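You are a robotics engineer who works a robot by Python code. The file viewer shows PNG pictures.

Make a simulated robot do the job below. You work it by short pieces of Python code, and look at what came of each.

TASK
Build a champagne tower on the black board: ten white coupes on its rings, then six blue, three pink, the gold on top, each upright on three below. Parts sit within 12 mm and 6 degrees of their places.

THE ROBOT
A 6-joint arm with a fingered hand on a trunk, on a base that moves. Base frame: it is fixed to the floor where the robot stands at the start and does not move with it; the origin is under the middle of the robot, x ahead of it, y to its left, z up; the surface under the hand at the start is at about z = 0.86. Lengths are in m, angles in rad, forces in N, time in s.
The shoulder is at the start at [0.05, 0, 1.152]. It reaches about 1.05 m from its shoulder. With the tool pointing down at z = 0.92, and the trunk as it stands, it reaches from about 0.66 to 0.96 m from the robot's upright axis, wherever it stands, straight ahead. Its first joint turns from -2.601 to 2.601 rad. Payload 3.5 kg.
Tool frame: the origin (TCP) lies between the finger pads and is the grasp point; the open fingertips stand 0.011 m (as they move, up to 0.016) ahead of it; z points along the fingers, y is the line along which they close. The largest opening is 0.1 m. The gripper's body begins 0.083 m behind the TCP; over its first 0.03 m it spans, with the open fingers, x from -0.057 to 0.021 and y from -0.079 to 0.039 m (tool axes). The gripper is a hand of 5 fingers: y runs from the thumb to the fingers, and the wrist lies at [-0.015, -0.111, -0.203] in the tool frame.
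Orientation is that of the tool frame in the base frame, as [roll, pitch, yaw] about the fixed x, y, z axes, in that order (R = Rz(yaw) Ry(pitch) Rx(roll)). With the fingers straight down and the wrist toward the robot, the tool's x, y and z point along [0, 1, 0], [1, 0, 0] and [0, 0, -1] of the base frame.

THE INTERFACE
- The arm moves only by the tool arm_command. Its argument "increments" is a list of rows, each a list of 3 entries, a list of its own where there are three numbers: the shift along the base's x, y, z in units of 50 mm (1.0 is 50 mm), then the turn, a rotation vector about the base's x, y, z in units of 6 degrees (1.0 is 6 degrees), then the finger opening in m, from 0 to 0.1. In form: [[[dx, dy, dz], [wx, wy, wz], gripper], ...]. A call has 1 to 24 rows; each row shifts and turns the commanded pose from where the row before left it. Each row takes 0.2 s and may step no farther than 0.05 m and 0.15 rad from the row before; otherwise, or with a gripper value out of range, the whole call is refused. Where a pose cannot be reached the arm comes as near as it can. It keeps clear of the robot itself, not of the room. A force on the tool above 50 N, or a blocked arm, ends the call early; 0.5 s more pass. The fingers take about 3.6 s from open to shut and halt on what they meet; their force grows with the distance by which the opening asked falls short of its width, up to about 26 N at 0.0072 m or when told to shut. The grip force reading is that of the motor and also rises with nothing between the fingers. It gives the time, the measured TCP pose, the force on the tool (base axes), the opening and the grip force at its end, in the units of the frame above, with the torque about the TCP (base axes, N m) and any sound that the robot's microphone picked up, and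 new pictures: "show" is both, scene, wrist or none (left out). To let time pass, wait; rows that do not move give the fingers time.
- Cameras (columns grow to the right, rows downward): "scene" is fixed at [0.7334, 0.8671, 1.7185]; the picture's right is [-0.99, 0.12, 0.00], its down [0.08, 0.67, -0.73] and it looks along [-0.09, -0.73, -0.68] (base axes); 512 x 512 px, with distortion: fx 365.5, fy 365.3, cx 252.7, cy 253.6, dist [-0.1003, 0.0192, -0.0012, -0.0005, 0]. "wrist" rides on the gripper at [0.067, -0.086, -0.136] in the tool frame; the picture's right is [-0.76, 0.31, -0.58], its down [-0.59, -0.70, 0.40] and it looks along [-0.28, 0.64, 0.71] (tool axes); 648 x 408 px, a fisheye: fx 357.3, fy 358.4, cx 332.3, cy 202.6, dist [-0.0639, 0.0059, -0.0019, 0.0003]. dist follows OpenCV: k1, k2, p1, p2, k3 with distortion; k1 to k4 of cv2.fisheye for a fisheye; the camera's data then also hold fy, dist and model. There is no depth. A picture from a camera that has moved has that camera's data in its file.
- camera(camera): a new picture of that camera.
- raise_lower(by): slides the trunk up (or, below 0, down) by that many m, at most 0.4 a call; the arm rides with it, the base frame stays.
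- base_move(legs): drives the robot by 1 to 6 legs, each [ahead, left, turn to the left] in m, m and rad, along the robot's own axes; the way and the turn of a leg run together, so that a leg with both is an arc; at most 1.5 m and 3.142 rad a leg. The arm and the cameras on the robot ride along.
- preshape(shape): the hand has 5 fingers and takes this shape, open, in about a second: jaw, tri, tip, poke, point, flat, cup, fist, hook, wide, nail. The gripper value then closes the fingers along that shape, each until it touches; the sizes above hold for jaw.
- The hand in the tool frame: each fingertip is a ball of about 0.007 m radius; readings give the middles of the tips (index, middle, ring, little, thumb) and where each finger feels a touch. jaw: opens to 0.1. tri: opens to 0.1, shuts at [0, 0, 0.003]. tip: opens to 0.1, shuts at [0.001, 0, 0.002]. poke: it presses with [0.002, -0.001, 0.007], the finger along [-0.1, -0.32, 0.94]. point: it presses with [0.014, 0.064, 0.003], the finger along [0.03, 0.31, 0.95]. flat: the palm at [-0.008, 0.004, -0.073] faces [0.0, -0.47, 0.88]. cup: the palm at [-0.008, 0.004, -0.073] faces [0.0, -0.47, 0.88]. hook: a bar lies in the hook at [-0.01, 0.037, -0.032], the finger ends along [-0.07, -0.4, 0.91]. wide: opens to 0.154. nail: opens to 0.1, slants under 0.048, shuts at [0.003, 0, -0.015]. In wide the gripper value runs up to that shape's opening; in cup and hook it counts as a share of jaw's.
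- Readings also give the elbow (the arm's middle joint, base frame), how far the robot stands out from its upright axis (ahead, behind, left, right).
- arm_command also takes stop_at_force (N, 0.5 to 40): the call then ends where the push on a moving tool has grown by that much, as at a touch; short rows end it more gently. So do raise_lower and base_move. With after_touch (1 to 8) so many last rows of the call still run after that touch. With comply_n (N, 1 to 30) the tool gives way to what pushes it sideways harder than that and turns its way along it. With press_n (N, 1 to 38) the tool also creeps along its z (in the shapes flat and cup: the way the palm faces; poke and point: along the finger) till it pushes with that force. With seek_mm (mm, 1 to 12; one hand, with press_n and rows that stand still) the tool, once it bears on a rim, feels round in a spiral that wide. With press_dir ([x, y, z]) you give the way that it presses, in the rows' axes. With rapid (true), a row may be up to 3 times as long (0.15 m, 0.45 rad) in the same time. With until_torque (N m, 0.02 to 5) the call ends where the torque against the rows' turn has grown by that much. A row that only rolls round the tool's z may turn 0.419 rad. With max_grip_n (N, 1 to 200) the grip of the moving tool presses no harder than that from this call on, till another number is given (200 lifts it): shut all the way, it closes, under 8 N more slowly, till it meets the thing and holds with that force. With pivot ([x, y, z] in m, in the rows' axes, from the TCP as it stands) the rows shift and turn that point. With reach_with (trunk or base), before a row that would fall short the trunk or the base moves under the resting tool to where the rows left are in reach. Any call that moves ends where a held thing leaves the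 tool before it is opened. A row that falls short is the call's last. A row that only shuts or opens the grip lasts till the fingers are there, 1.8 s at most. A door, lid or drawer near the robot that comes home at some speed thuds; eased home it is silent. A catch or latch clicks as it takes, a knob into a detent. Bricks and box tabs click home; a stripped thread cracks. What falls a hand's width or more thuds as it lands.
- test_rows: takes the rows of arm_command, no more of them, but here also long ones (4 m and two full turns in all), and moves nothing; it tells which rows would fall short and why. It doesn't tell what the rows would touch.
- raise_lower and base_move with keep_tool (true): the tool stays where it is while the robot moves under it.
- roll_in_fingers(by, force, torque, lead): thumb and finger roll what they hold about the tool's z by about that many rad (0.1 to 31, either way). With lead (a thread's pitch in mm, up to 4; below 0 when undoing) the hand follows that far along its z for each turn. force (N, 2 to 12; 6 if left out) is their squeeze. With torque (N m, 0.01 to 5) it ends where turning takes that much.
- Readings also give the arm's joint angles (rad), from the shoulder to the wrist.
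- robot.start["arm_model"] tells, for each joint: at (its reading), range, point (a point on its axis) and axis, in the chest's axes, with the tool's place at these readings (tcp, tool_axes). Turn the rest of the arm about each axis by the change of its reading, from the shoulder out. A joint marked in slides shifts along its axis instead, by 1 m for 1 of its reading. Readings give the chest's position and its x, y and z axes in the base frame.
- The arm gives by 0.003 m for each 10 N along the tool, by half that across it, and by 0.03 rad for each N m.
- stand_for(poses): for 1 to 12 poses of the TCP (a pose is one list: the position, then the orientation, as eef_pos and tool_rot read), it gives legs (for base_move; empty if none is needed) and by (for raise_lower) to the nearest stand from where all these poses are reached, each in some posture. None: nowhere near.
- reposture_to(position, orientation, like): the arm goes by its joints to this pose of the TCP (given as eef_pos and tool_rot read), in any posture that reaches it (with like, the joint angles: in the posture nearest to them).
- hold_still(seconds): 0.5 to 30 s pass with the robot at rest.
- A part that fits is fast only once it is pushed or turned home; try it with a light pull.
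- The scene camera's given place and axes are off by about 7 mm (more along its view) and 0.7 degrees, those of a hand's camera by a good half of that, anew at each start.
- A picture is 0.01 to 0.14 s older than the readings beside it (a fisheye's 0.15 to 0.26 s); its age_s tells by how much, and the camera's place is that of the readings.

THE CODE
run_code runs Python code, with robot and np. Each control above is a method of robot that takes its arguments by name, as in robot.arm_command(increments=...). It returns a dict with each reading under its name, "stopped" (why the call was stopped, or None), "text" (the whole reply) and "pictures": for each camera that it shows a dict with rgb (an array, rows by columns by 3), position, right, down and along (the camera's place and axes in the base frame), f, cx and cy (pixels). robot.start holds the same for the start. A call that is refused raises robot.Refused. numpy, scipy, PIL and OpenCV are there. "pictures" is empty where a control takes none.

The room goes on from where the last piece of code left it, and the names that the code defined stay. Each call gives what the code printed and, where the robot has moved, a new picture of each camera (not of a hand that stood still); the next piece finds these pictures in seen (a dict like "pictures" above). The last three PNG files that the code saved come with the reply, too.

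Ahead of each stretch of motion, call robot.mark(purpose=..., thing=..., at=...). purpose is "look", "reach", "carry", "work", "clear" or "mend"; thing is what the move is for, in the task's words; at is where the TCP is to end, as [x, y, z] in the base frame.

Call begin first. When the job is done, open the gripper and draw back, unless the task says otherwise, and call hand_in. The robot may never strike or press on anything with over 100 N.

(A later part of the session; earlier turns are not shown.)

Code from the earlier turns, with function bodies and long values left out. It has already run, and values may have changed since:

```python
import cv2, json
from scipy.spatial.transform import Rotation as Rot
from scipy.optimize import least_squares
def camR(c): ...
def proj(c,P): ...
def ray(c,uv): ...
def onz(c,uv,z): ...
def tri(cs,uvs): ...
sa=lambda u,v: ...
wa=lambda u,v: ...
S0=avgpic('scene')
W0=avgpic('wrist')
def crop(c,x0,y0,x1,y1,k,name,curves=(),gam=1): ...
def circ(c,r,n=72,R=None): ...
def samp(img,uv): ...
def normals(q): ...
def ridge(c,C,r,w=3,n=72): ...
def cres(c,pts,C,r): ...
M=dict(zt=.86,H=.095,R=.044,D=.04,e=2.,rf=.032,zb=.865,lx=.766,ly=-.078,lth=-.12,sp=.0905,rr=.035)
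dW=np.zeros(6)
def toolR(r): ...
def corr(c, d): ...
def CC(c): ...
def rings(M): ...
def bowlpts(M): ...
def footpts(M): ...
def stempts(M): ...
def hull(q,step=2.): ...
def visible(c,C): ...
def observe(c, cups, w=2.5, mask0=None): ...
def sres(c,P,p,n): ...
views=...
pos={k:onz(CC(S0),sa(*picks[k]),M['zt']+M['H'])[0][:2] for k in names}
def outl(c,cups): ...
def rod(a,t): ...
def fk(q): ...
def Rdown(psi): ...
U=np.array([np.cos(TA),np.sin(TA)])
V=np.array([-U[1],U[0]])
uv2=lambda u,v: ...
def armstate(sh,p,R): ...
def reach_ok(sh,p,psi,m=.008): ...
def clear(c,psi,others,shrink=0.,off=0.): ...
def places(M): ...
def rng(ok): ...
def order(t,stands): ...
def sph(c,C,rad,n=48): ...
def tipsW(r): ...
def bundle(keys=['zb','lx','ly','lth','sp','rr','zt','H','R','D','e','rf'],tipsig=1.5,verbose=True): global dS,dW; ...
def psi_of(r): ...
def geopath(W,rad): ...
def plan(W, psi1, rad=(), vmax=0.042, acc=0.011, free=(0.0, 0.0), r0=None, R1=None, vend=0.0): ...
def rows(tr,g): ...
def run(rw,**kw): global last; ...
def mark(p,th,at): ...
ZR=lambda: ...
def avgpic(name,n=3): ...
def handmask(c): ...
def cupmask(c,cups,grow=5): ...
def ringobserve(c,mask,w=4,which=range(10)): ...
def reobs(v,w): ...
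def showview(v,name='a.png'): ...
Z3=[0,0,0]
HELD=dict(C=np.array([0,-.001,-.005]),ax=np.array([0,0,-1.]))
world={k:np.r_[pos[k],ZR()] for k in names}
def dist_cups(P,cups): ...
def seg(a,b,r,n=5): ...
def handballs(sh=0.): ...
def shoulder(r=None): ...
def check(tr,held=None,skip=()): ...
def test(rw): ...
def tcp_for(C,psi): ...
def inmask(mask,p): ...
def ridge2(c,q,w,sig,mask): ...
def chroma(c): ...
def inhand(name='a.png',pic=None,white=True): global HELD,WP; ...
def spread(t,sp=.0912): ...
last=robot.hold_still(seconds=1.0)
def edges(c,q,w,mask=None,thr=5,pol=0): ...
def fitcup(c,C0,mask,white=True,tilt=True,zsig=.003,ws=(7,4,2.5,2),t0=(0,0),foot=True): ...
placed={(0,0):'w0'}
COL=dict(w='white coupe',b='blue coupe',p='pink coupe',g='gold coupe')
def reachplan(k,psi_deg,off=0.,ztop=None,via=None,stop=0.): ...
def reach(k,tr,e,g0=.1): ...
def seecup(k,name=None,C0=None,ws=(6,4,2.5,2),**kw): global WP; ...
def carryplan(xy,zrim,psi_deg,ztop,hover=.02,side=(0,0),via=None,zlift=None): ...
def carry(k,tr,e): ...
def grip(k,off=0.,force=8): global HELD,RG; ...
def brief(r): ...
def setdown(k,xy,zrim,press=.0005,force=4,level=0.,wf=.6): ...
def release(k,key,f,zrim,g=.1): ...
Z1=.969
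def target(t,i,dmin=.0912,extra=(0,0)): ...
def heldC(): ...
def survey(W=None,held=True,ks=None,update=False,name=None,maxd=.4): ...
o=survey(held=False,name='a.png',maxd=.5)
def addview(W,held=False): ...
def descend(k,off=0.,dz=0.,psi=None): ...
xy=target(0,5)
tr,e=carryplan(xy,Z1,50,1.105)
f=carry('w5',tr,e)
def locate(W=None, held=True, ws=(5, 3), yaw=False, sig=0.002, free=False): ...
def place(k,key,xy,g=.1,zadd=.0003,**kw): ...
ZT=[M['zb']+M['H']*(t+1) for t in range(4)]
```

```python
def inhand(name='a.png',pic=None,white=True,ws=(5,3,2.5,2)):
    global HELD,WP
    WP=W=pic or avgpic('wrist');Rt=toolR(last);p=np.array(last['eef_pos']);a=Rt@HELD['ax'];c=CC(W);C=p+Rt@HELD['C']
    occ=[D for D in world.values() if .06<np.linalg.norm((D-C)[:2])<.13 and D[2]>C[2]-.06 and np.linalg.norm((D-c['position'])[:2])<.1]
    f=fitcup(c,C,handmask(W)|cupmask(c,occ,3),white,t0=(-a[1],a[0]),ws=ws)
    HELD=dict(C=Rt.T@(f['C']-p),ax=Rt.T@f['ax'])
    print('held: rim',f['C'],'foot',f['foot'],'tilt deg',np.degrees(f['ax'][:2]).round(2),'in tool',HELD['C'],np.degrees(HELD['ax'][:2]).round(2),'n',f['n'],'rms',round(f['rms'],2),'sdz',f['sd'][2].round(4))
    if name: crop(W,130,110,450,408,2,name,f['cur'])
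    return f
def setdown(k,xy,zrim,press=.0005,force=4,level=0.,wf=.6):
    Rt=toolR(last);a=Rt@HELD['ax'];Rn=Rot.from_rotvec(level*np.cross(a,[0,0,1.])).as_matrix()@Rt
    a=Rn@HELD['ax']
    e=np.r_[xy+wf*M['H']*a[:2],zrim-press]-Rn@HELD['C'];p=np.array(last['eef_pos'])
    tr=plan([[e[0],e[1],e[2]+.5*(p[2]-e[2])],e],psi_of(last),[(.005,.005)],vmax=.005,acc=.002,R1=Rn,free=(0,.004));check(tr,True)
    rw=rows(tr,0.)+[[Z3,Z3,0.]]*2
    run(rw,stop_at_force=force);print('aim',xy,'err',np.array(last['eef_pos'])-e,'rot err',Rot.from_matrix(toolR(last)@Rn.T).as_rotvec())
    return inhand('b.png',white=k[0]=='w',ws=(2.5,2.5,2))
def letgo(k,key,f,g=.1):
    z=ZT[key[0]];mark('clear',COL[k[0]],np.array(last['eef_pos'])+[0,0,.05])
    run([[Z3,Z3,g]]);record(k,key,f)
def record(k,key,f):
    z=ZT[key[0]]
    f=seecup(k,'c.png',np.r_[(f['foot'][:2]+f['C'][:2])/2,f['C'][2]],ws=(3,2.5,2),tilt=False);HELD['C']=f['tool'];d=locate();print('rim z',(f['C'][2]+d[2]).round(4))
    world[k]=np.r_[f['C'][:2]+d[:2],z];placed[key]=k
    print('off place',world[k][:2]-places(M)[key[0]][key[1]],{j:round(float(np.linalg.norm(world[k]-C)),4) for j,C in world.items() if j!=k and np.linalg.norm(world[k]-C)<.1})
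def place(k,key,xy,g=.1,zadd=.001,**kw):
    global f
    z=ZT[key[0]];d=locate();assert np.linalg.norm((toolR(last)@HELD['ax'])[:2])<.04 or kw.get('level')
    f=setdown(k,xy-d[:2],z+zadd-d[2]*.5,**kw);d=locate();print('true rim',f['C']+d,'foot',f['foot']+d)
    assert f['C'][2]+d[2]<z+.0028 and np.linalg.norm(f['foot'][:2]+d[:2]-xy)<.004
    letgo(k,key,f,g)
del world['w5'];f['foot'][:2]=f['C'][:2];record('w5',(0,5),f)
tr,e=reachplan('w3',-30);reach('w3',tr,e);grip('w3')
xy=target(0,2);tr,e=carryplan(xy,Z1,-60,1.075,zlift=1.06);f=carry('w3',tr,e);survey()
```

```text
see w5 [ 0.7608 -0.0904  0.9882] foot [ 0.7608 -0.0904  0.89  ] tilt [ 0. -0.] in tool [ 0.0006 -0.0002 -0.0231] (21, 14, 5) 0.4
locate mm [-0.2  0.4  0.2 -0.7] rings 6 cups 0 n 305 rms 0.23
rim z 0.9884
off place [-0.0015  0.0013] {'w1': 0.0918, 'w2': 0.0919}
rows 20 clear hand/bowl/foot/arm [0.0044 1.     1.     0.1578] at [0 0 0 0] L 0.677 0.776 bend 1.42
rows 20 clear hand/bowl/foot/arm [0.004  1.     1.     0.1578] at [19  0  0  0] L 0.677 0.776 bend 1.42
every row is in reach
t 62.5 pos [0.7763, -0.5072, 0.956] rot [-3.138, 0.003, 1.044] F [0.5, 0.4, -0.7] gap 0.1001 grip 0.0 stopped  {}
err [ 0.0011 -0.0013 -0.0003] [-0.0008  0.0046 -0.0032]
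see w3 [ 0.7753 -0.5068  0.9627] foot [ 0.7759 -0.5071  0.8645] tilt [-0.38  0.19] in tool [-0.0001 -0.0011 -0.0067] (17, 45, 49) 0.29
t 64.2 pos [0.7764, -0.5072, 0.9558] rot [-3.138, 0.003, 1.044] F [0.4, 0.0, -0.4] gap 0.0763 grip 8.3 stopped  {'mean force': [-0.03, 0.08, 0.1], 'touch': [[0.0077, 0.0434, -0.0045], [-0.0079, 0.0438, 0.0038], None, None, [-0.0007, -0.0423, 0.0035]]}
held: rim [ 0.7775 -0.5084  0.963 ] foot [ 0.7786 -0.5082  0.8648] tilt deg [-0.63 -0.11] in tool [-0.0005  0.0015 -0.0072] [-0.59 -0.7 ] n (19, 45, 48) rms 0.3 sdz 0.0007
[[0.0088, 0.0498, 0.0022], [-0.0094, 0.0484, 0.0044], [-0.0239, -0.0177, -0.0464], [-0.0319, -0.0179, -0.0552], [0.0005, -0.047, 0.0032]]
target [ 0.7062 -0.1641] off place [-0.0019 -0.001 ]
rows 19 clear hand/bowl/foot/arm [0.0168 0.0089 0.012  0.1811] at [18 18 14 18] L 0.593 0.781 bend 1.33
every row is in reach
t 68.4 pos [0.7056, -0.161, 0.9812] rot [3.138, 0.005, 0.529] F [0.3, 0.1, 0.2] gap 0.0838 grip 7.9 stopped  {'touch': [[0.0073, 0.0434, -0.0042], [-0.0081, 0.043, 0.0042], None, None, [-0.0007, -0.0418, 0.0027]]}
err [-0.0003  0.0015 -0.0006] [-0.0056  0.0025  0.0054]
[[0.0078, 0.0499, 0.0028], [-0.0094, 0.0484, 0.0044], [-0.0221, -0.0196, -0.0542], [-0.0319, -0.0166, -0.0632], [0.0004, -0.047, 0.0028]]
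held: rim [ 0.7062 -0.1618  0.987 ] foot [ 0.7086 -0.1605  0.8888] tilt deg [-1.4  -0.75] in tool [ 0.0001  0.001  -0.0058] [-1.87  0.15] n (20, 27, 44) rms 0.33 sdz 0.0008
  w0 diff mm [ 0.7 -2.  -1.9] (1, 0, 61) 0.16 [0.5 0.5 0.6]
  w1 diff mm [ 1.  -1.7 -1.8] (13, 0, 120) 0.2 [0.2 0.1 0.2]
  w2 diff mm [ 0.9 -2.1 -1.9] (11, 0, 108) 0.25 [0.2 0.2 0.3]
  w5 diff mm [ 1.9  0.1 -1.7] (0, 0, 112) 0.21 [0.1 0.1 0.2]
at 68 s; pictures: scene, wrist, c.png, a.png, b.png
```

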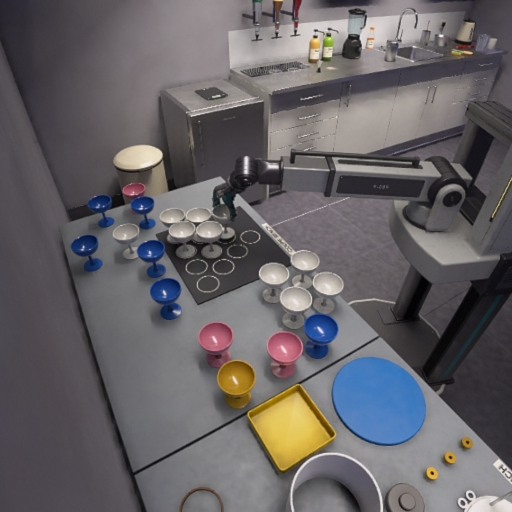

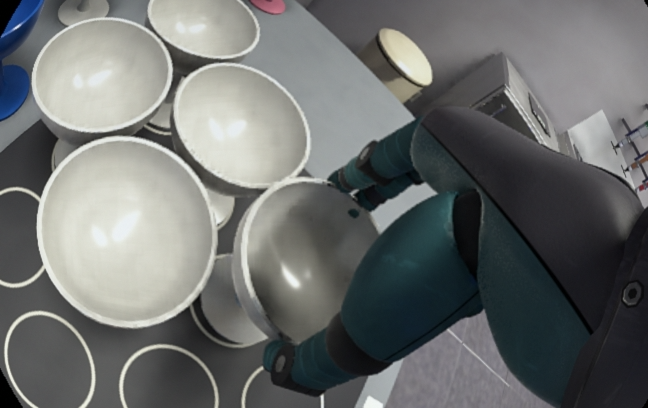

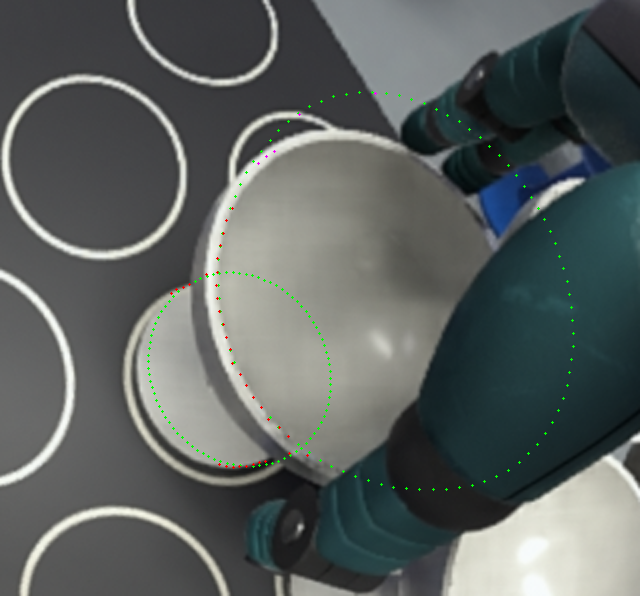

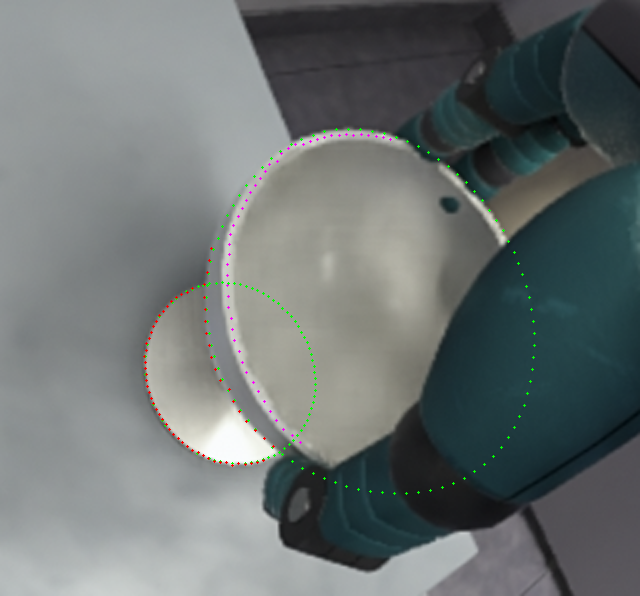

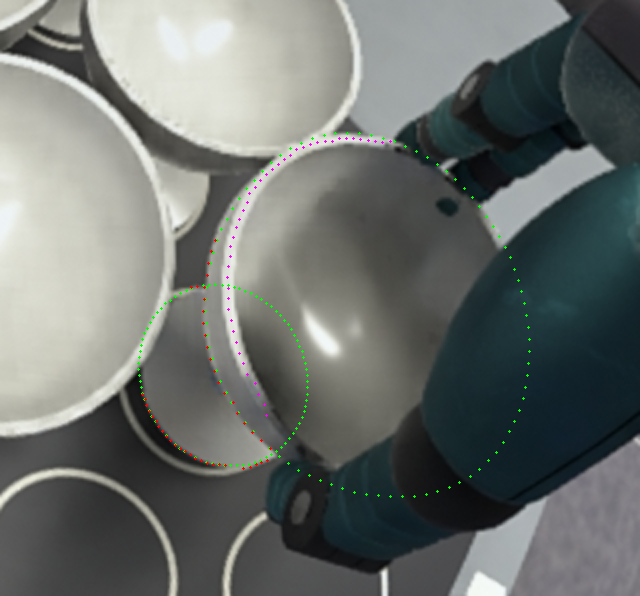

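```python
def refresh(held=True):
    d=locate(held=held);o=survey(held=held,ks=list(placed.values()),maxd=.3)
    for k,f in o.items():
        if sum(f['n'])>70: world[k][:2]+=.7*(f['C'][:2]+d[:2]-world[k][:2])
world['w5'][:2]+=[.001,.002]
ZT=[M['zb']+.0003+.0984*(t+1) for t in range(4)]
for k in placed.values(): world[k][2]=ZT[0]
refresh();xy=target(0,2)
place('w3',(0,2),xy,wf=.8)
tr,e=reachplan('w6',68);reach('w6',tr,e);grip('w6')
xy=target(0,6);tr,e=carryplan(xy,Z1,53,1.07,zlift=1.07);f=carry('w6',tr,e);refresh()
```

```text
locate mm [-0.9  1.8  1.4  0.2] rings 3 cups 4 n 527 rms 0.4
  w0 diff mm [ 0.7 -2.  -1.7] (1, 0, 64) 0.15 [0.5 0.5 0.6]
  w1 diff mm [ 1.  -1.7 -1.5] (13, 0, 120) 0.2 [0.2 0.1 0.3]
  w2 diff mm [ 0.9 -2.  -1.6] (13, 0, 108) 0.25 [0.2 0.2 0.3]
  w5 diff mm [ 0.9 -1.9 -1.4] (0, 0, 112) 0.2 [0.1 0.1 0.2]
target [ 0.7062 -0.1641] off place [-0.0019 -0.001 ]
locate mm [-0.8  1.7  1.5  0.3] rings 3 cups 4 n 526 rms 0.38
rows 7 clear hand/bowl/foot/arm [0.0149 0.0048 0.0264 0.1632] at [3 6 5 6] L 0.59 0.591 bend 1.25
t 70.6 pos [0.7044, -0.1656, 0.9645] rot [3.14, 0.005, 0.529] F [1.0, 0.0, 0.3] gap 0.0856 grip 7.7 stopped stopped in row 9: the force on the tool changed by as much as was aske {'mean force': [1.36, -0.14, 4.06], 'touch': [[0.007, 0.0437, -0.0043], [-0.0087, 0.0436, 0.0042], None, None, [0.0001, -0.0421, 0.0032]]}
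aim [ 0.707  -0.1658] err [-0.0001  0.0005  0.0028] rot err [ 0.0017  0.001  -0.    ]
held: rim [ 0.7053 -0.1666  0.97  ] foot [ 0.7064 -0.1667  0.8718] tilt deg [-0.62  0.06] in tool [ 0.0003  0.0013 -0.0055] [-0.79 -0.27] n (15, 31, 46) rms 0.26 sdz 0.0007
locate mm [ 0.1  1.4 -1.5  0.3] rings 2 cups 4 n 446 rms 0.36
true rim [ 0.7055 -0.1651  0.9684] foot [ 0.7065 -0.1652  0.8702]
t 72.9 pos [0.7045, -0.1663, 0.9635] rot [3.14, 0.005, 0.529] F [1.6, 0.0, -0.4] gap 0.0983 grip 0.1 stopped  {'mean force': [0.3, -0.19, 0.02]}
see w3 [ 0.7057 -0.1663  0.9688] foot [ 0.7057 -0.1663  0.8706] tilt [-0. -0.] in tool [ 0.001   0.0006 -0.0053] (15, 35, 47) 0.29
locate mm [ 0.4  1.2 -0.4  0.6] rings 2 cups 4 n 443 rms 0.37
rim z 0.9684
off place [-0.002  -0.0019] {'w2': 0.0912, 'w5': 0.0949}
rows 24 clear hand/bowl/foot/arm [0.0043 1.     1.     0.1481] at [ 0  0  0 23] L 0.487 0.591 bend 1.44
rows 24 clear hand/bowl/foot/arm [0.004  1.     1.     0.1481] at [23  0  0 23] L 0.487 0.591 bend 1.44
every row is in reach
t 78.2 pos [0.5826, 0.1303, 0.9569] rot [3.139, -0.004, 2.757] F [0.0, 0.3, -0.6] gap 0.0983 grip 0.0 stopped  {}
err [-0.0003 -0.001   0.0006] [ 0.0039  0.0027 -0.0006]
see w6 [0.5812 0.131  0.9625] foot [0.5811 0.1313 0.8643] tilt [ 0.02 -0.22] in tool [ 0.0016  0.0001 -0.0056] (18, 45, 49) 0.22
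t 79.7 pos [0.5825, 0.1298, 0.9572] rot [3.139, -0.004, 2.757] F [-0.7, 0.1, 2.2] gap 0.0774 grip 7.7 stopped  {'mean force': [-0.13, 0.13, 0.78], 'touch': [[0.01, 0.0396, -0.0035], [-0.009, 0.0402, 0.0037], None, None, [0.0001, -0.0443, 0.0021]]}
held: rim [0.5825 0.1307 0.9627] foot [0.58   0.1269 0.8646] tilt deg [1.44 2.24] in tool [ 0.0004  0.0009 -0.0055] [-0.27  2.77] n (22, 47, 6) rms 0.29 sdz 0.0016
[[0.0084, 0.0447, 0.0026], [-0.0092, 0.046, 0.0039], [-0.0223, -0.0182, -0.0464], [-0.0317, -0.0169, -0.0562], [-0.0002, -0.0499, 0.0023]]
target [ 0.6709 -0.0802] off place [-0.0021  0.0002]
rows 16 clear hand/bowl/foot/arm [0.0196 0.0088 0.0222 0.1501] at [15 15 11  0] L 0.504 0.597 bend 1.54
every row is in reach
t 83.4 pos [0.6714, -0.0815, 0.9818] rot [-3.136, 0.002, 2.501] F [0.0, 0.6, 0.1] gap 0.0778 grip 7.7 stopped  {'touch': [[0.01, 0.0399, -0.0027], [-0.0089, 0.0397, 0.0037], None, None, [-0.0005, -0.0454, 0.0035]]}
err [ 0.0008 -0.0004 -0.0017] [-0.0057  0.0018  0.0052]
[[0.0084, 0.0447, 0.0026], [-0.0092, 0.0451, 0.0041], [-0.0233, -0.0199, -0.0534], [-0.0307, -0.0167, -0.0624], [-0.0003, -0.0508, 0.0025]]
held: rim [ 0.6733 -0.0802  0.9824] foot [ 0.6699 -0.0835  0.8843] tilt deg [1.99 1.94] in tool [-0.0008  0.0022 -0.0006] [-0.55  2.42] n (21, 47, 21) rms 0.39 sdz 0.0009
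locate mm [ 0.3  0.7  0.4 -0.1] rings 3 cups 0 n 103 rms 0.12
at 83 s; pictures: scene, wrist, c.png, a.png, b.png
```

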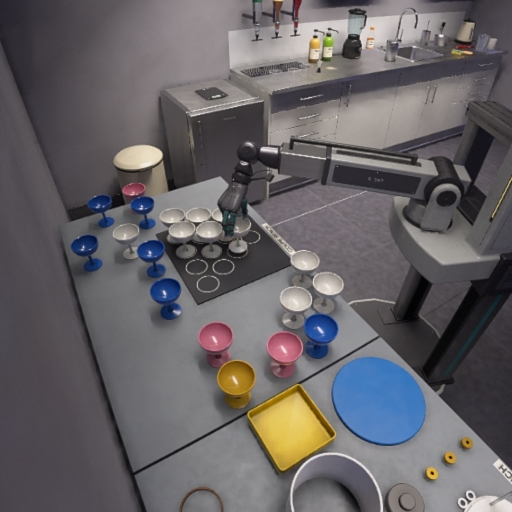

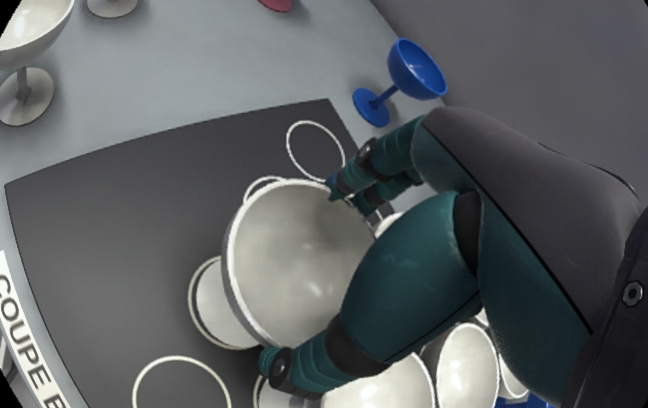

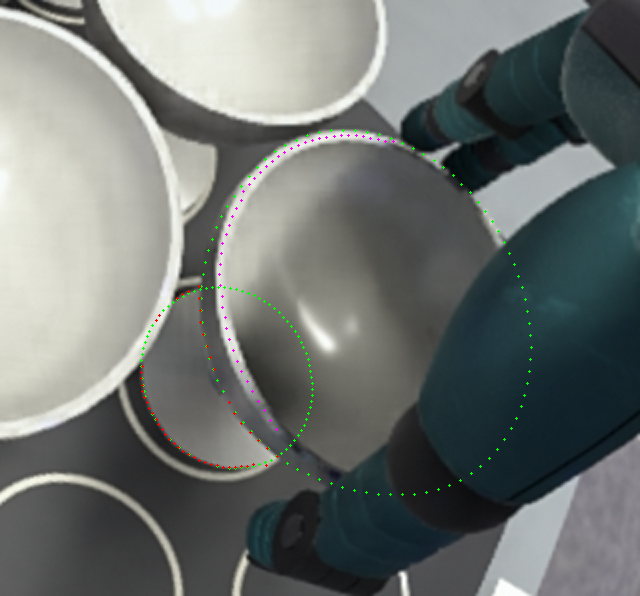

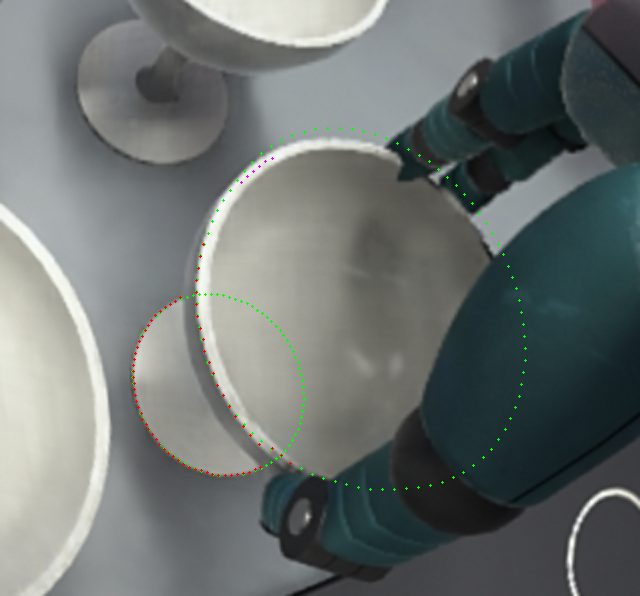

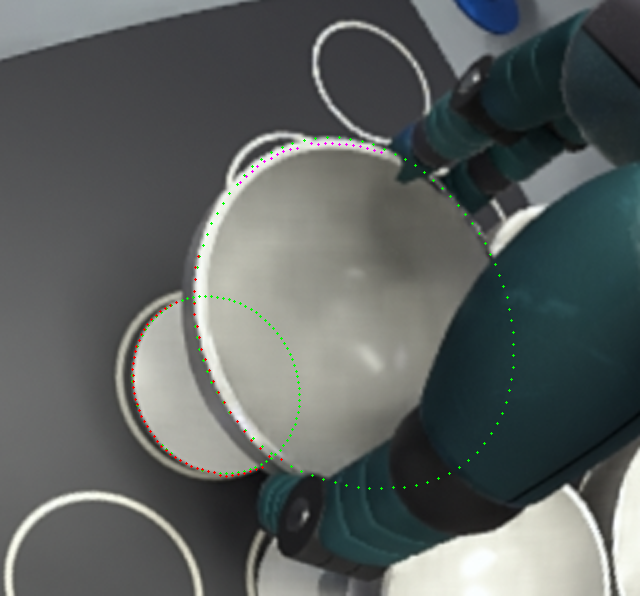

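```python
def fitcup(c,C0,mask,white=True,tilt=True,zsig=.003,ws=(7,4,2.5,2),t0=(0,0),foot=True):
    x=np.r_[C0,t0];B=bowlpts(M);F=footpts(M);RM=circ([0,0,-.0003],.0426,120);xi=x.copy()
    if not white:c=chroma(c)
    sig=max(.8,.0009*c['f']/np.linalg.norm(C0-c['position']))
    def pts(x):
        Rm=Rot.from_rotvec([x[3],x[4],0]).as_matrix();return [x[:3]+A@Rm.T for A in (B,F,stempts(M),RM)]
    E=np.zeros((0,2))
    for it,w in enumerate((ws[0]+4,)+tuple(ws)):
        first=it==0   # first pass: rim or bowl only, shift sideways only
        pr=np.array([.01,.01,.0002 if first else zsig]+[.1 if tilt and not first else .0001]*2)
        b,f_,st,rm=pts(x);hb=hull(proj(c,b));m=mask.copy()
        if white:
            pr_,nr=ridge2(c,proj(c,rm),max(w,2.5),sig,m);m2=m.copy()
            cv2.polylines(m2,[np.round(proj(c,rm)).astype(np.int32)],True,1,int(2*(w+2.2*sig)+1));pb,nb=(E,E) if first else edges(c,hb,w,m2)
        else: pr_,nr=E,E;pb,nb=edges(c,hb,w,m)
        for h in (hb,hull(proj(c,st))):
            hp=np.round(h).astype(np.int32);cv2.fillPoly(m,[hp],1);cv2.polylines(m,[hp],True,1,int(2*w+3))
        pf,nf=edges(c,hull(proj(c,f_)),min(w,4.5) if white else w,m,pol=-1 if white else 0) if foot and not first else (E,E)
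        def raw(x):
            b,f_,_,rm=pts(x);return np.concatenate([sres(c,A,p,n) if len(p) else [] for A,p,n in ((b,pb,nb),(f_,pf,nf),(rm,pr_,nr))])
        def res(x):
            e=raw(x);return np.r_[e/(1+(e/(.25*w))**2)**.4,(x-xi)/pr]
        o=least_squares(res,x,x_scale=[.001]*3+[.01]*2,max_nfev=12);x=o.x
    sd=np.sqrt(np.diag(np.linalg.pinv(o.jac.T@o.jac)))
    b,f_,_,rm=pts(x);Rm=Rot.from_rotvec([x[3],x[4],0]).as_matrix()
    return dict(C=x[:3],ax=Rm[:,2],foot=x[:3]-M['H']*Rm[:,2],sd=sd,n=(len(pb),len(pf),len(pr_)),rms=float(np.std(o.fun)),cur=[hull(proj(c,b)),hull(proj(c,f_)),(pb,(255,0,0)),(pf,(255,0,0)),(pr_,(255,0,255))])
def ymid():
    t=np.array(last['fingertips']);return (t[:2,1].mean()+t[4,1])/2
def grip(k,off=0.,force=8):
    global HELD,RG
    f=seecup(k,tilt=False);t=f['tool']
    assert abs(t[0]-off)<.0035 and abs(t[1])<.004 and -.009<t[2]<-.0025
    run([[Z3,Z3,0.0]],max_grip_n=force);RG=toolR(last);del world[k]
    HELD=dict(C=np.array([t[0],ymid(),t[2]]),ax=toolR(last).T@[0,0,1.]);inhand('a.png',white=k[0]=='w');print(last['fingertips'])
    assert .07<last['finger_gap']<.09 and all(last['touch'][i] is not None for i in (0,1,4))
HELD=dict(C=np.array([.002,ymid(),-.005]),ax=np.array([0,0,-1.]));f=inhand('b.png',pic=WP)
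```

```text
held: rim [ 0.6689 -0.0833  0.9862] foot [ 0.6693 -0.0837  0.888 ] tilt deg [-0.22  0.22] in tool [ 0.0009 -0.0029 -0.0044] [ 0.19 -0.27] n (17, 43, 49) rms 0.26 sdz 0.0006
at 83 s; pictures: b.png
```

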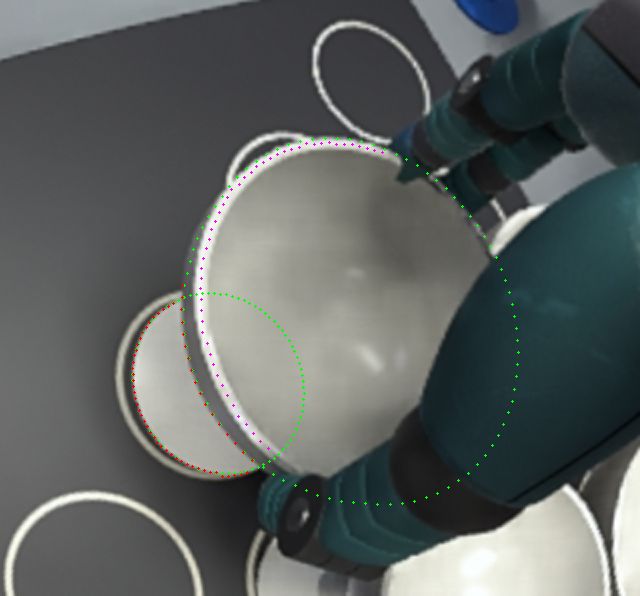

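```python
xy=target(0,6);place('w6',(0,6),xy,zadd=.0015)
tr,e=reachplan('w9',-42);reach('w9',tr,e);grip('w9')
xy=target(0,3);tr,e=carryplan(xy,Z1,-62,1.085,zlift=1.10);f=carry('w9',tr,e);refresh()
```

```text
target [ 0.6709 -0.0802] off place [-0.0021  0.0002]
locate mm [ 0.3  0.7  0.4 -0.1] rings 2 cups 0 n 86 rms 0.13
rows 7 clear hand/bowl/foot/arm [0.0106 0.0046 0.0261 0.1548] at [6 6 5 6] L 0.594 0.595 bend 1.42
t 85.3 pos [0.6736, -0.0785, 0.9658] rot [-3.136, 0.002, 2.501] F [0.4, -0.8, 1.1] gap 0.0778 grip 7.8 stopped  {'mean force': [0.47, -0.26, 0.99], 'touch': [[0.0105, 0.0391, -0.002], [-0.0089, 0.0401, 0.0037], None, None, [-0.0006, -0.0451, 0.0036]]}
aim [ 0.6705 -0.0809] err [0.0008 0.0004 0.0016] rot err [0. 0. 0.]
held: rim [ 0.6691 -0.0805  0.97  ] foot [ 0.6696 -0.0813  0.8717] tilt deg [-0.32  0.48] in tool [ 0.0024 -0.0043 -0.0041] [ 0.43 -0.12] n (18, 36, 48) rms 0.23 sdz 0.0006
locate mm [ 1.5  1.4  0.3 -0.3] rings 2 cups 0 n 88 rms 0.21
true rim [ 0.6706 -0.0791  0.9703] foot [ 0.6711 -0.0799  0.872 ]
t 86.8 pos [0.6736, -0.0783, 0.9655] rot [-3.136, 0.002, 2.501] F [0.1, 0.6, -0.2] gap 0.1002 grip 0.0 stopped  {'mean force': [0.0, 0.01, 0.53]}
see w6 [ 0.6694 -0.0813  0.9697] foot [ 0.6694 -0.0813  0.8715] tilt [-0. -0.] in tool [ 0.0016 -0.0049 -0.0042] (18, 36, 53) 0.26
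locate mm [ 1.5  1.5  0.3 -0.2] rings 2 cups 0 n 88 rms 0.21
rim z 0.97
off place [-0.002   0.0007] {'w5': 0.0911, 'w3': 0.0922}
rows 21 clear hand/bowl/foot/arm [0.0029 1.     1.     0.1489] at [ 0  0  0 20] L 0.449 0.596 bend 1.54
rows 21 clear hand/bowl/foot/arm [0.0029 1.     1.     0.1489] at [ 0  0  0 20] L 0.449 0.596 bend 1.54
would fall short: row 9, 10, 11, 12, 13, 14, 15, 16, 17, 18, 21 (row 9: joint 3 at its end (1 is at the shoulder); short by 0.019 m and 0.105 rad; another posture of the arm reaches the last pose; with reach_with the robot looks for a place from which the rows are in reach)
Traceback (most recent call last):
  File "code31", line 3, in <module>
    tr,e=reachplan('w9',-42);reach('w9',tr,e);grip('w9')
                             ~~~~~^^^^^^^^^^^
  File "code20", line 15, in reach
    assert test(rw)
           ~~~~^^^^
AssertionError
at 87 s; pictures: scene, wrist, b.png, c.png
```

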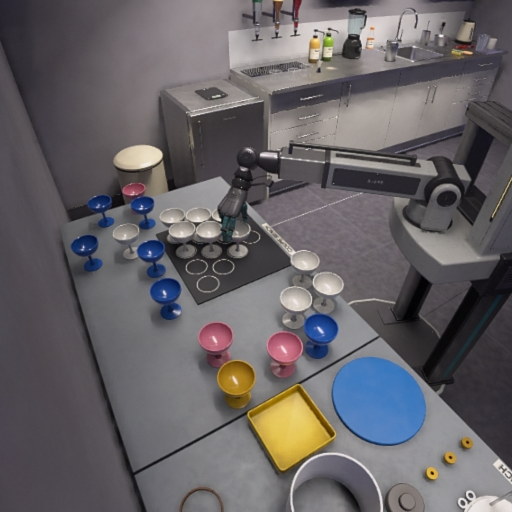

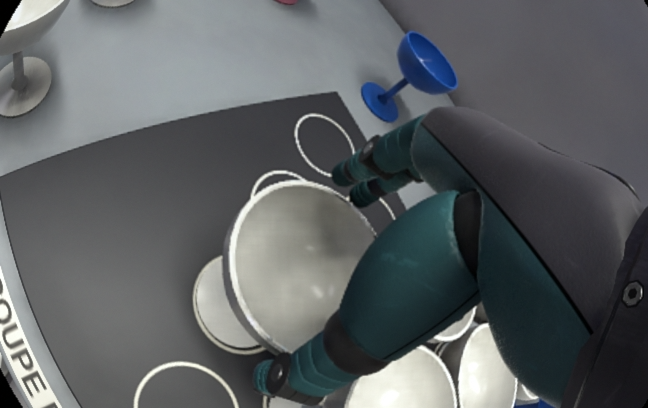

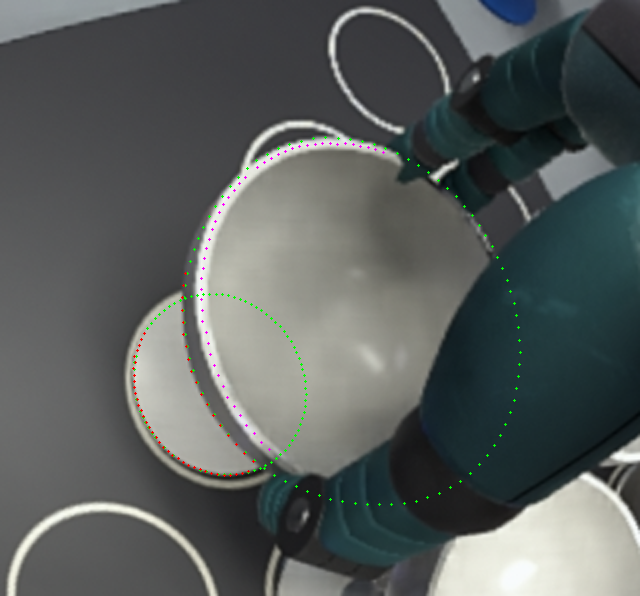

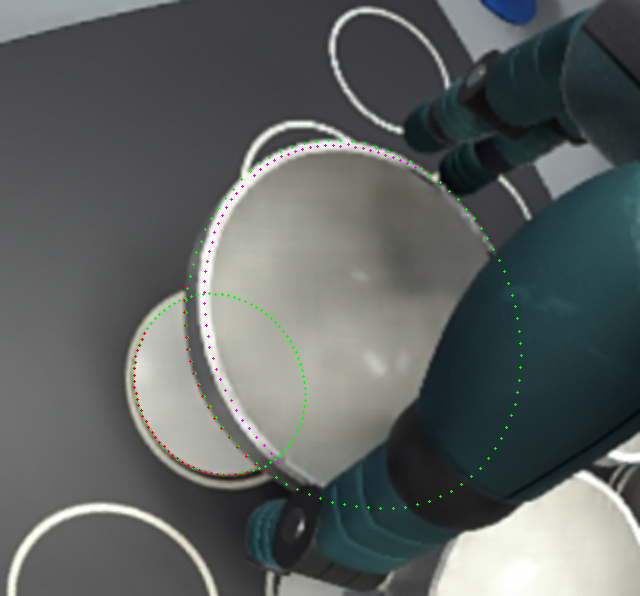

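```python
tr,e=reachplan('w9',82,via=[[.63,.10,1.03]]);reach('w9',tr,e);grip('w9')
xy=target(0,3);tr,e=carryplan(xy,Z1,-62,1.10,zlift=1.10,via=[[.665,.07,1.11]]);f=carry('w9',tr,e);refresh()
```

```text
rows 16 clear hand/bowl/foot/arm [0.0029 1.     1.     0.1462] at [ 0  0  0 15] L 0.502 0.596 bend 1.51
rows 16 clear hand/bowl/foot/arm [0.0029 1.     1.     0.1462] at [ 0  0  0 15] L 0.502 0.596 bend 1.51
every row is in reach
t 90.7 pos [0.5387, 0.2353, 0.9558] rot [3.14, 0.001, 2.999] F [-0.6, -0.1, 0.8] gap 0.1001 grip 0.0 stopped  {}
err [-0.0004  0.0005 -0.0005] [ 0.0014 -0.0012 -0.003 ]
see w9 [0.5392 0.2336 0.9615] foot [0.5392 0.2336 0.8633] tilt [0. 0.] in tool [-0.0007 -0.0016 -0.0057] (18, 45, 51) 0.24
t 92.6 pos [0.5387, 0.2353, 0.9557] rot [3.14, 0.001, 2.999] F [0.2, -0.5, -0.2] gap 0.0845 grip 8.0 stopped  {'mean force': [0.09, 0.09, 0.16], 'touch': [[0.0095, 0.0428, -0.0047], [-0.0081, 0.0421, 0.0025], None, None, [-0.0001, -0.0423, 0.0031]]}
held: rim [0.5389 0.235  0.9617] foot [0.5396 0.2349 0.8634] tilt deg [-0.37  0.08] in tool [-0.0003 -0.0003 -0.006 ] [0.32 0.12] n (18, 44, 50) rms 0.24 sdz 0.0006
[[0.0091, 0.0497, 0.0011], [-0.0089, 0.0471, 0.0035], [-0.0231, -0.0177, -0.0468], [-0.0308, -0.0184, -0.0568], [0.0007, -0.048, 0.0028]]
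target [ 0.6157 -0.153 ] off place [-0.0032 -0.0008]
rows 27 clear hand/bowl/foot/arm [0.0156 0.0088 0.0115 0.1472] at [ 0 26 22  0] L 0.501 0.516 bend 1.48
every row is in reach
t 97.9 pos [0.6149, -0.1528, 1.0224] rot [3.138, -0.003, 0.492] F [-0.6, 0.3, -0.6] gap 0.0749 grip 8.4 stopped  {'touch': [[0.0088, 0.0427, -0.005], [-0.008, 0.0423, 0.0039], None, None, [-0.0014, -0.0419, 0.0026]]}
t 98.8 pos [0.6164, -0.1539, 0.983] rot [3.135, 0.0, 0.486] F [-0.5, -0.7, 0.5] gap 0.0824 grip 8.3 stopped  {'touch': [[0.0092, 0.0436, -0.0037], [-0.0086, 0.0417, 0.0023], None, None, [0.0001, -0.0419, 0.0024]]}
err [ 0.0003 -0.0008 -0.    ] [-0.0058 -0.0031 -0.0027]
[[0.008, 0.051, 0.0014], [-0.0088, 0.0467, 0.0045], [-0.0231, -0.018, -0.0553], [-0.0322, -0.0176, -0.0633], [0.0011, -0.0479, 0.0029]]
held: rim [ 0.6172 -0.1515  0.9896] foot [ 0.6146 -0.1527  0.8914] tilt deg [1.53 0.69] in tool [ 0.0018 -0.0017 -0.0066] [1.67 0.48] n (16, 27, 50) rms 0.28 sdz 0.0006
locate mm [ 0.9  0.9 -0.5  0.2] rings 2 cups 5 n 421 rms 0.38
  w2 diff mm [-0.8 -1.2  0.1] (2, 0, 69) 0.15 [0.5 0.5 0.6]
  w5 diff mm [-0.7 -0.9  0.4] (14, 0, 119) 0.19 [0.2 0.1 0.2]
  w3 diff mm [-0.8 -1.2  0.2] (12, 0, 104) 0.23 [0.2 0.2 0.3]
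  w6 diff mm [-0.9  0.9  0.3] (0, 0, 109) 0.2 [0.1 0.1 0.2]
at 99 s; pictures: scene, wrist, a.png, b.png
```

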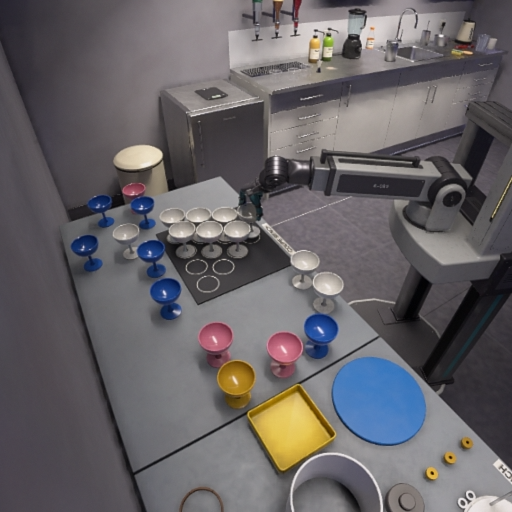

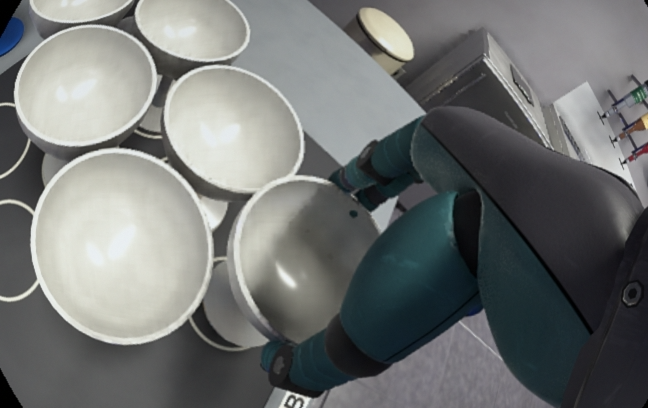

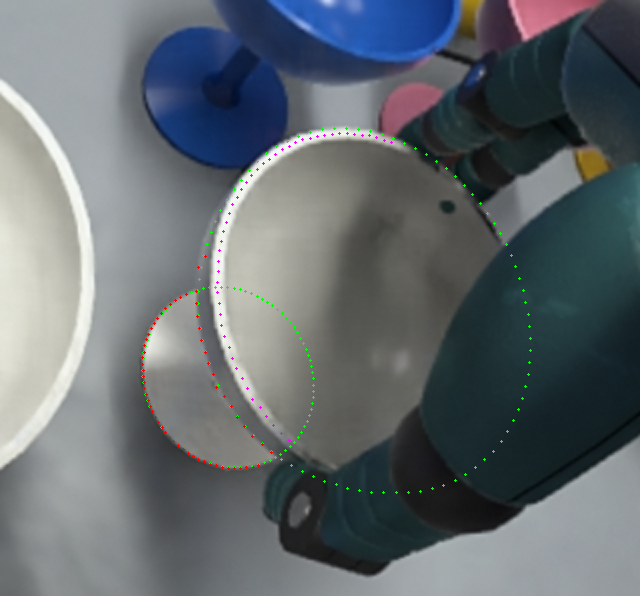

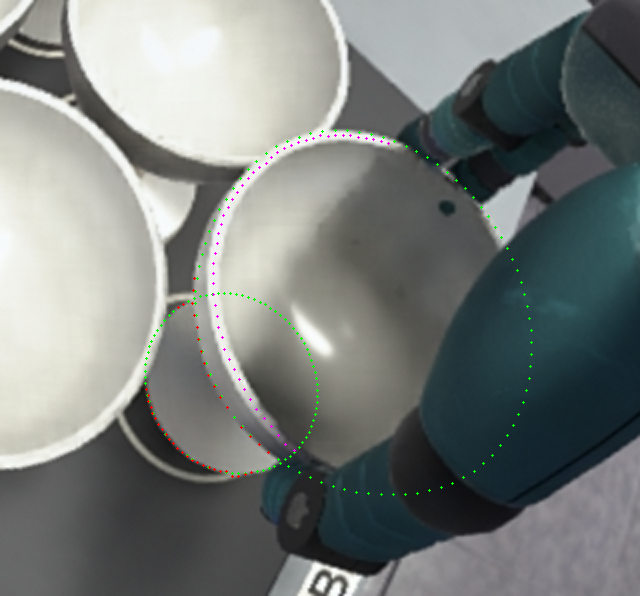

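```python
xy=target(0,3);place('w9',(0,3),xy,zadd=.0015,level=.6,wf=.5)
crop(W0,150,295,260,360,9,'a.png',gam=.6)
touv=lambda P:np.c_[np.atleast_2d(P)[:,:2]@U,np.atleast_2d(P)[:,:2]@V]
for uv in [(362,677),(358,660),(470,657),(335,632)]:
    print(uv,[touv(onz(CC(W0),wa(*uv),z))[0] for z in (0,.2,.5)])
crop(WP,0,0,648,408,2,'b.png')
```

```text
target [ 0.6158 -0.153 ] off place [-0.0031 -0.0008]
locate mm [ 1.1  0.6 -0.6  0.6] rings 2 cups 5 n 469 rms 0.31
rows 7 clear hand/bowl/foot/arm [0.0162 0.0047 0.0261 0.1631] at [4 6 5 6] L 0.501 0.506 bend 1.27
t 100.8 pos [0.6125, -0.1548, 0.9639] rot [3.137, -0.013, 0.485] F [-1.1, -0.5, 1.3] gap 0.0828 grip 7.5 stopped  {'mean force': [-0.21, -0.49, 1.27], 'touch': [[0.0092, 0.0433, -0.0036], [-0.0079, 0.0421, 0.0047], None, None, [-0.0014, -0.0434, 0.0038]]}
aim [ 0.6147 -0.1536] err [-0.0021  0.0009  0.0014] rot err [ 0.0007  0.0054 -0.001 ]
held: rim [ 0.6154 -0.1522  0.9697] foot [ 0.6138 -0.1536  0.8715] tilt deg [0.93 0.78] in tool [ 0.0039 -0.0009 -0.0057] [1.93 0.01] n (16, 26, 50) rms 0.28 sdz 0.0006
locate mm [ 0.  -0.4 -0.8 -0.1] rings 1 cups 4 n 396 rms 0.26
true rim [ 0.6155 -0.1526  0.9689] foot [ 0.6139 -0.1539  0.8707]
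t 102.5 pos [0.6137, -0.1543, 0.964] rot [3.137, -0.013, 0.485] F [-1.2, 0.6, -0.1] gap 0.099 grip 0.1 stopped  {'mean force': [0.05, -0.15, 0.39]}
see w9 [ 0.6144 -0.1536  0.969 ] foot [ 0.6144 -0.1536  0.8707] tilt [-0. -0.] in tool [ 0.001  -0.0003 -0.005 ] (16, 37, 48) 0.31
locate mm [ 0.1 -0.3 -0.8 -0. ] rings 1 cups 4 n 398 rms 0.27
rim z 0.9682
off place [-0.0045 -0.0017] {'w3': 0.0924, 'w6': 0.0942}
(362, 677) [array([ 0.4497, -0.7981]), array([ 0.4329, -0.7567]), array([ 0.4076, -0.6946])]
(358, 660) [array([ 0.4792, -0.7885]), array([ 0.4577, -0.7486]), array([ 0.4254, -0.6888])]
(470, 657) [array([ 0.5201, -1.0039]), array([ 0.4921, -0.9298]), array([ 0.45  , -0.8186])]
(335, 632) [array([ 0.5214, -0.7416]), array([ 0.4932, -0.7092]), array([ 0.4508, -0.6606])]
at 103 s; pictures: scene, wrist, c.png, a.png, b.png
```

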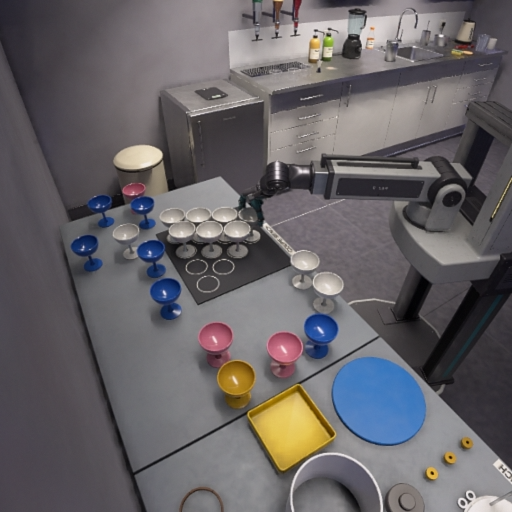

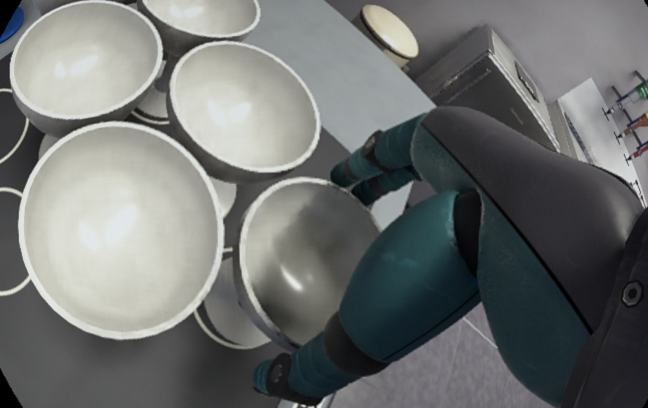

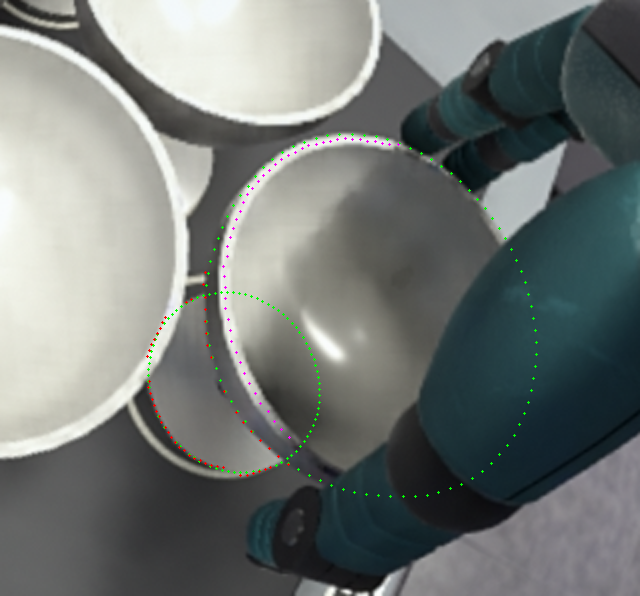

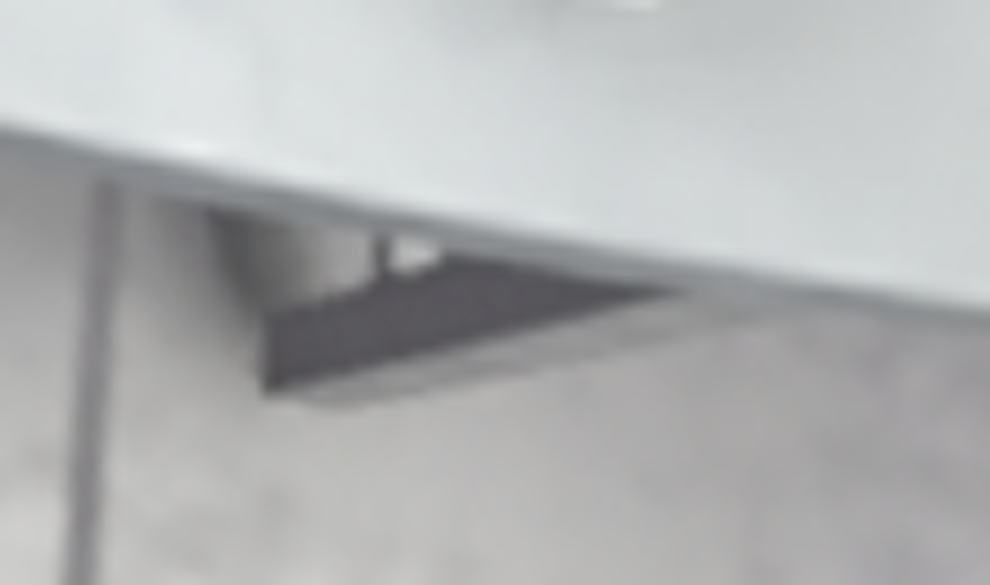

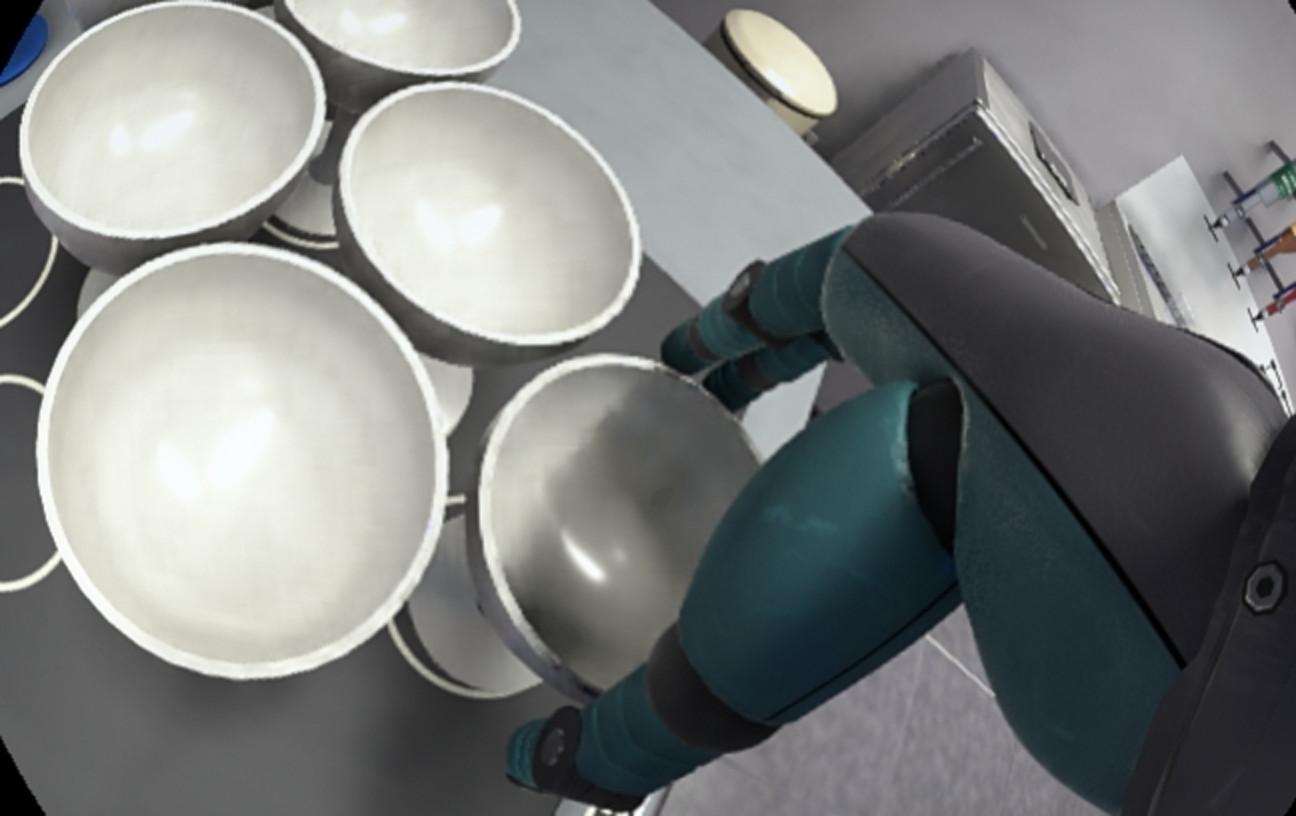

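```python
c=CC(S0)
pts=[(235,975),(280,962),(335,956),(420,970),(525,1022),(575,1068),(598,1110),(612,1310),(595,1338)]
for z in (.15,.2,.25):
    P=onz(c,[((u+.5)/4-.5+290,(v+.5)/4-.5+60) for u,v in pts],z);print(z,np.hypot(P[:,0],P[:,1]).round(3),np.degrees(np.arctan2(P[:,1],P[:,0])).round())
def rz(t): return np.array([[np.cos(t),-np.sin(t)],[np.sin(t),np.cos(t)]])
def leg_to(xy,th):
    x,y,h=last['robot x, y, heading'];d=th-h;ch=rz(-h-d/2)@(np.asarray(xy)-[x,y])*(1 if abs(d)<1e-6 else d/2/np.sin(d/2));return [float(ch[0]),float(ch[1]),float(d)]
thB=np.radians(40);BB=uv2(.157,-.615)-.051*np.array([np.cos(thB),np.sin(thB)]);leg=leg_to(BB,thB);print(BB,leg)
x,y,h=last['robot x, y, heading'];rel=rz(-thB)@(world['w4'][:2]-BB);print(rel)
p=np.array([x,y])
for i in range(10):
    p=p+rz(h+leg[2]*(i+.5)/10)@leg[:2]/10;print(touv(p)[0],np.linalg.norm(touv(p)[0]-[.45,-.8]).round(3),touv(p+rz(h+leg[2]*(i+1)/10)@rel)[0])
sh=np.r_[uv2(.157,-.615),1.1515];print(armstate(sh,world['b2'],Rdown(.4)))
```

```text
0.15 [0.363 0.375 0.389 0.398 0.397 0.388 0.368 0.314 0.307] [ -83.  -94. -106. -124. -146. -159. -169.  141.  132.]
0.2 [0.328 0.334 0.344 0.349 0.349 0.344 0.329 0.305 0.305] [ -78.  -90. -104. -123. -148. -162. -173.  134.  125.]
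0.25 [0.295 0.296 0.299 0.301 0.302 0.302 0.292 0.301 0.306] [ -72.  -86. -101. -122. -150. -166. -178.  127.  118.]
[ 0.3475 -0.5362] [0.14757562925046774, -0.6360670435635583, 0.6961317007977318]
[ 0.7983 -0.1317]
[-0.0112 -0.0641] 0.868 [ 0.7001 -0.4498]
[-0.0158 -0.1292] 0.817 [ 0.7206 -0.4645]
[-0.0158 -0.1945] 0.764 [ 0.7421 -0.4778]
[-0.0113 -0.2597] 0.71 [ 0.7645 -0.4895]
[-0.0023 -0.3243] 0.656 [ 0.7876 -0.4997]
[ 0.0111 -0.3882] 0.602 [ 0.8113 -0.5082]
[ 0.029 -0.451] 0.547 [ 0.8356 -0.515 ]
[ 0.0512 -0.5124] 0.492 [ 0.8603 -0.5202]
[ 0.0777 -0.5721] 0.437 [ 0.8853 -0.5236]
[ 0.1082 -0.6299] 0.382 [ 0.9105 -0.5252]
(np.float64(0.7811861761906811), np.float64(0.9441266543941766), np.float64(0.01626486206290079))
at 103 s; pictures: none, as the robot has not moved
```

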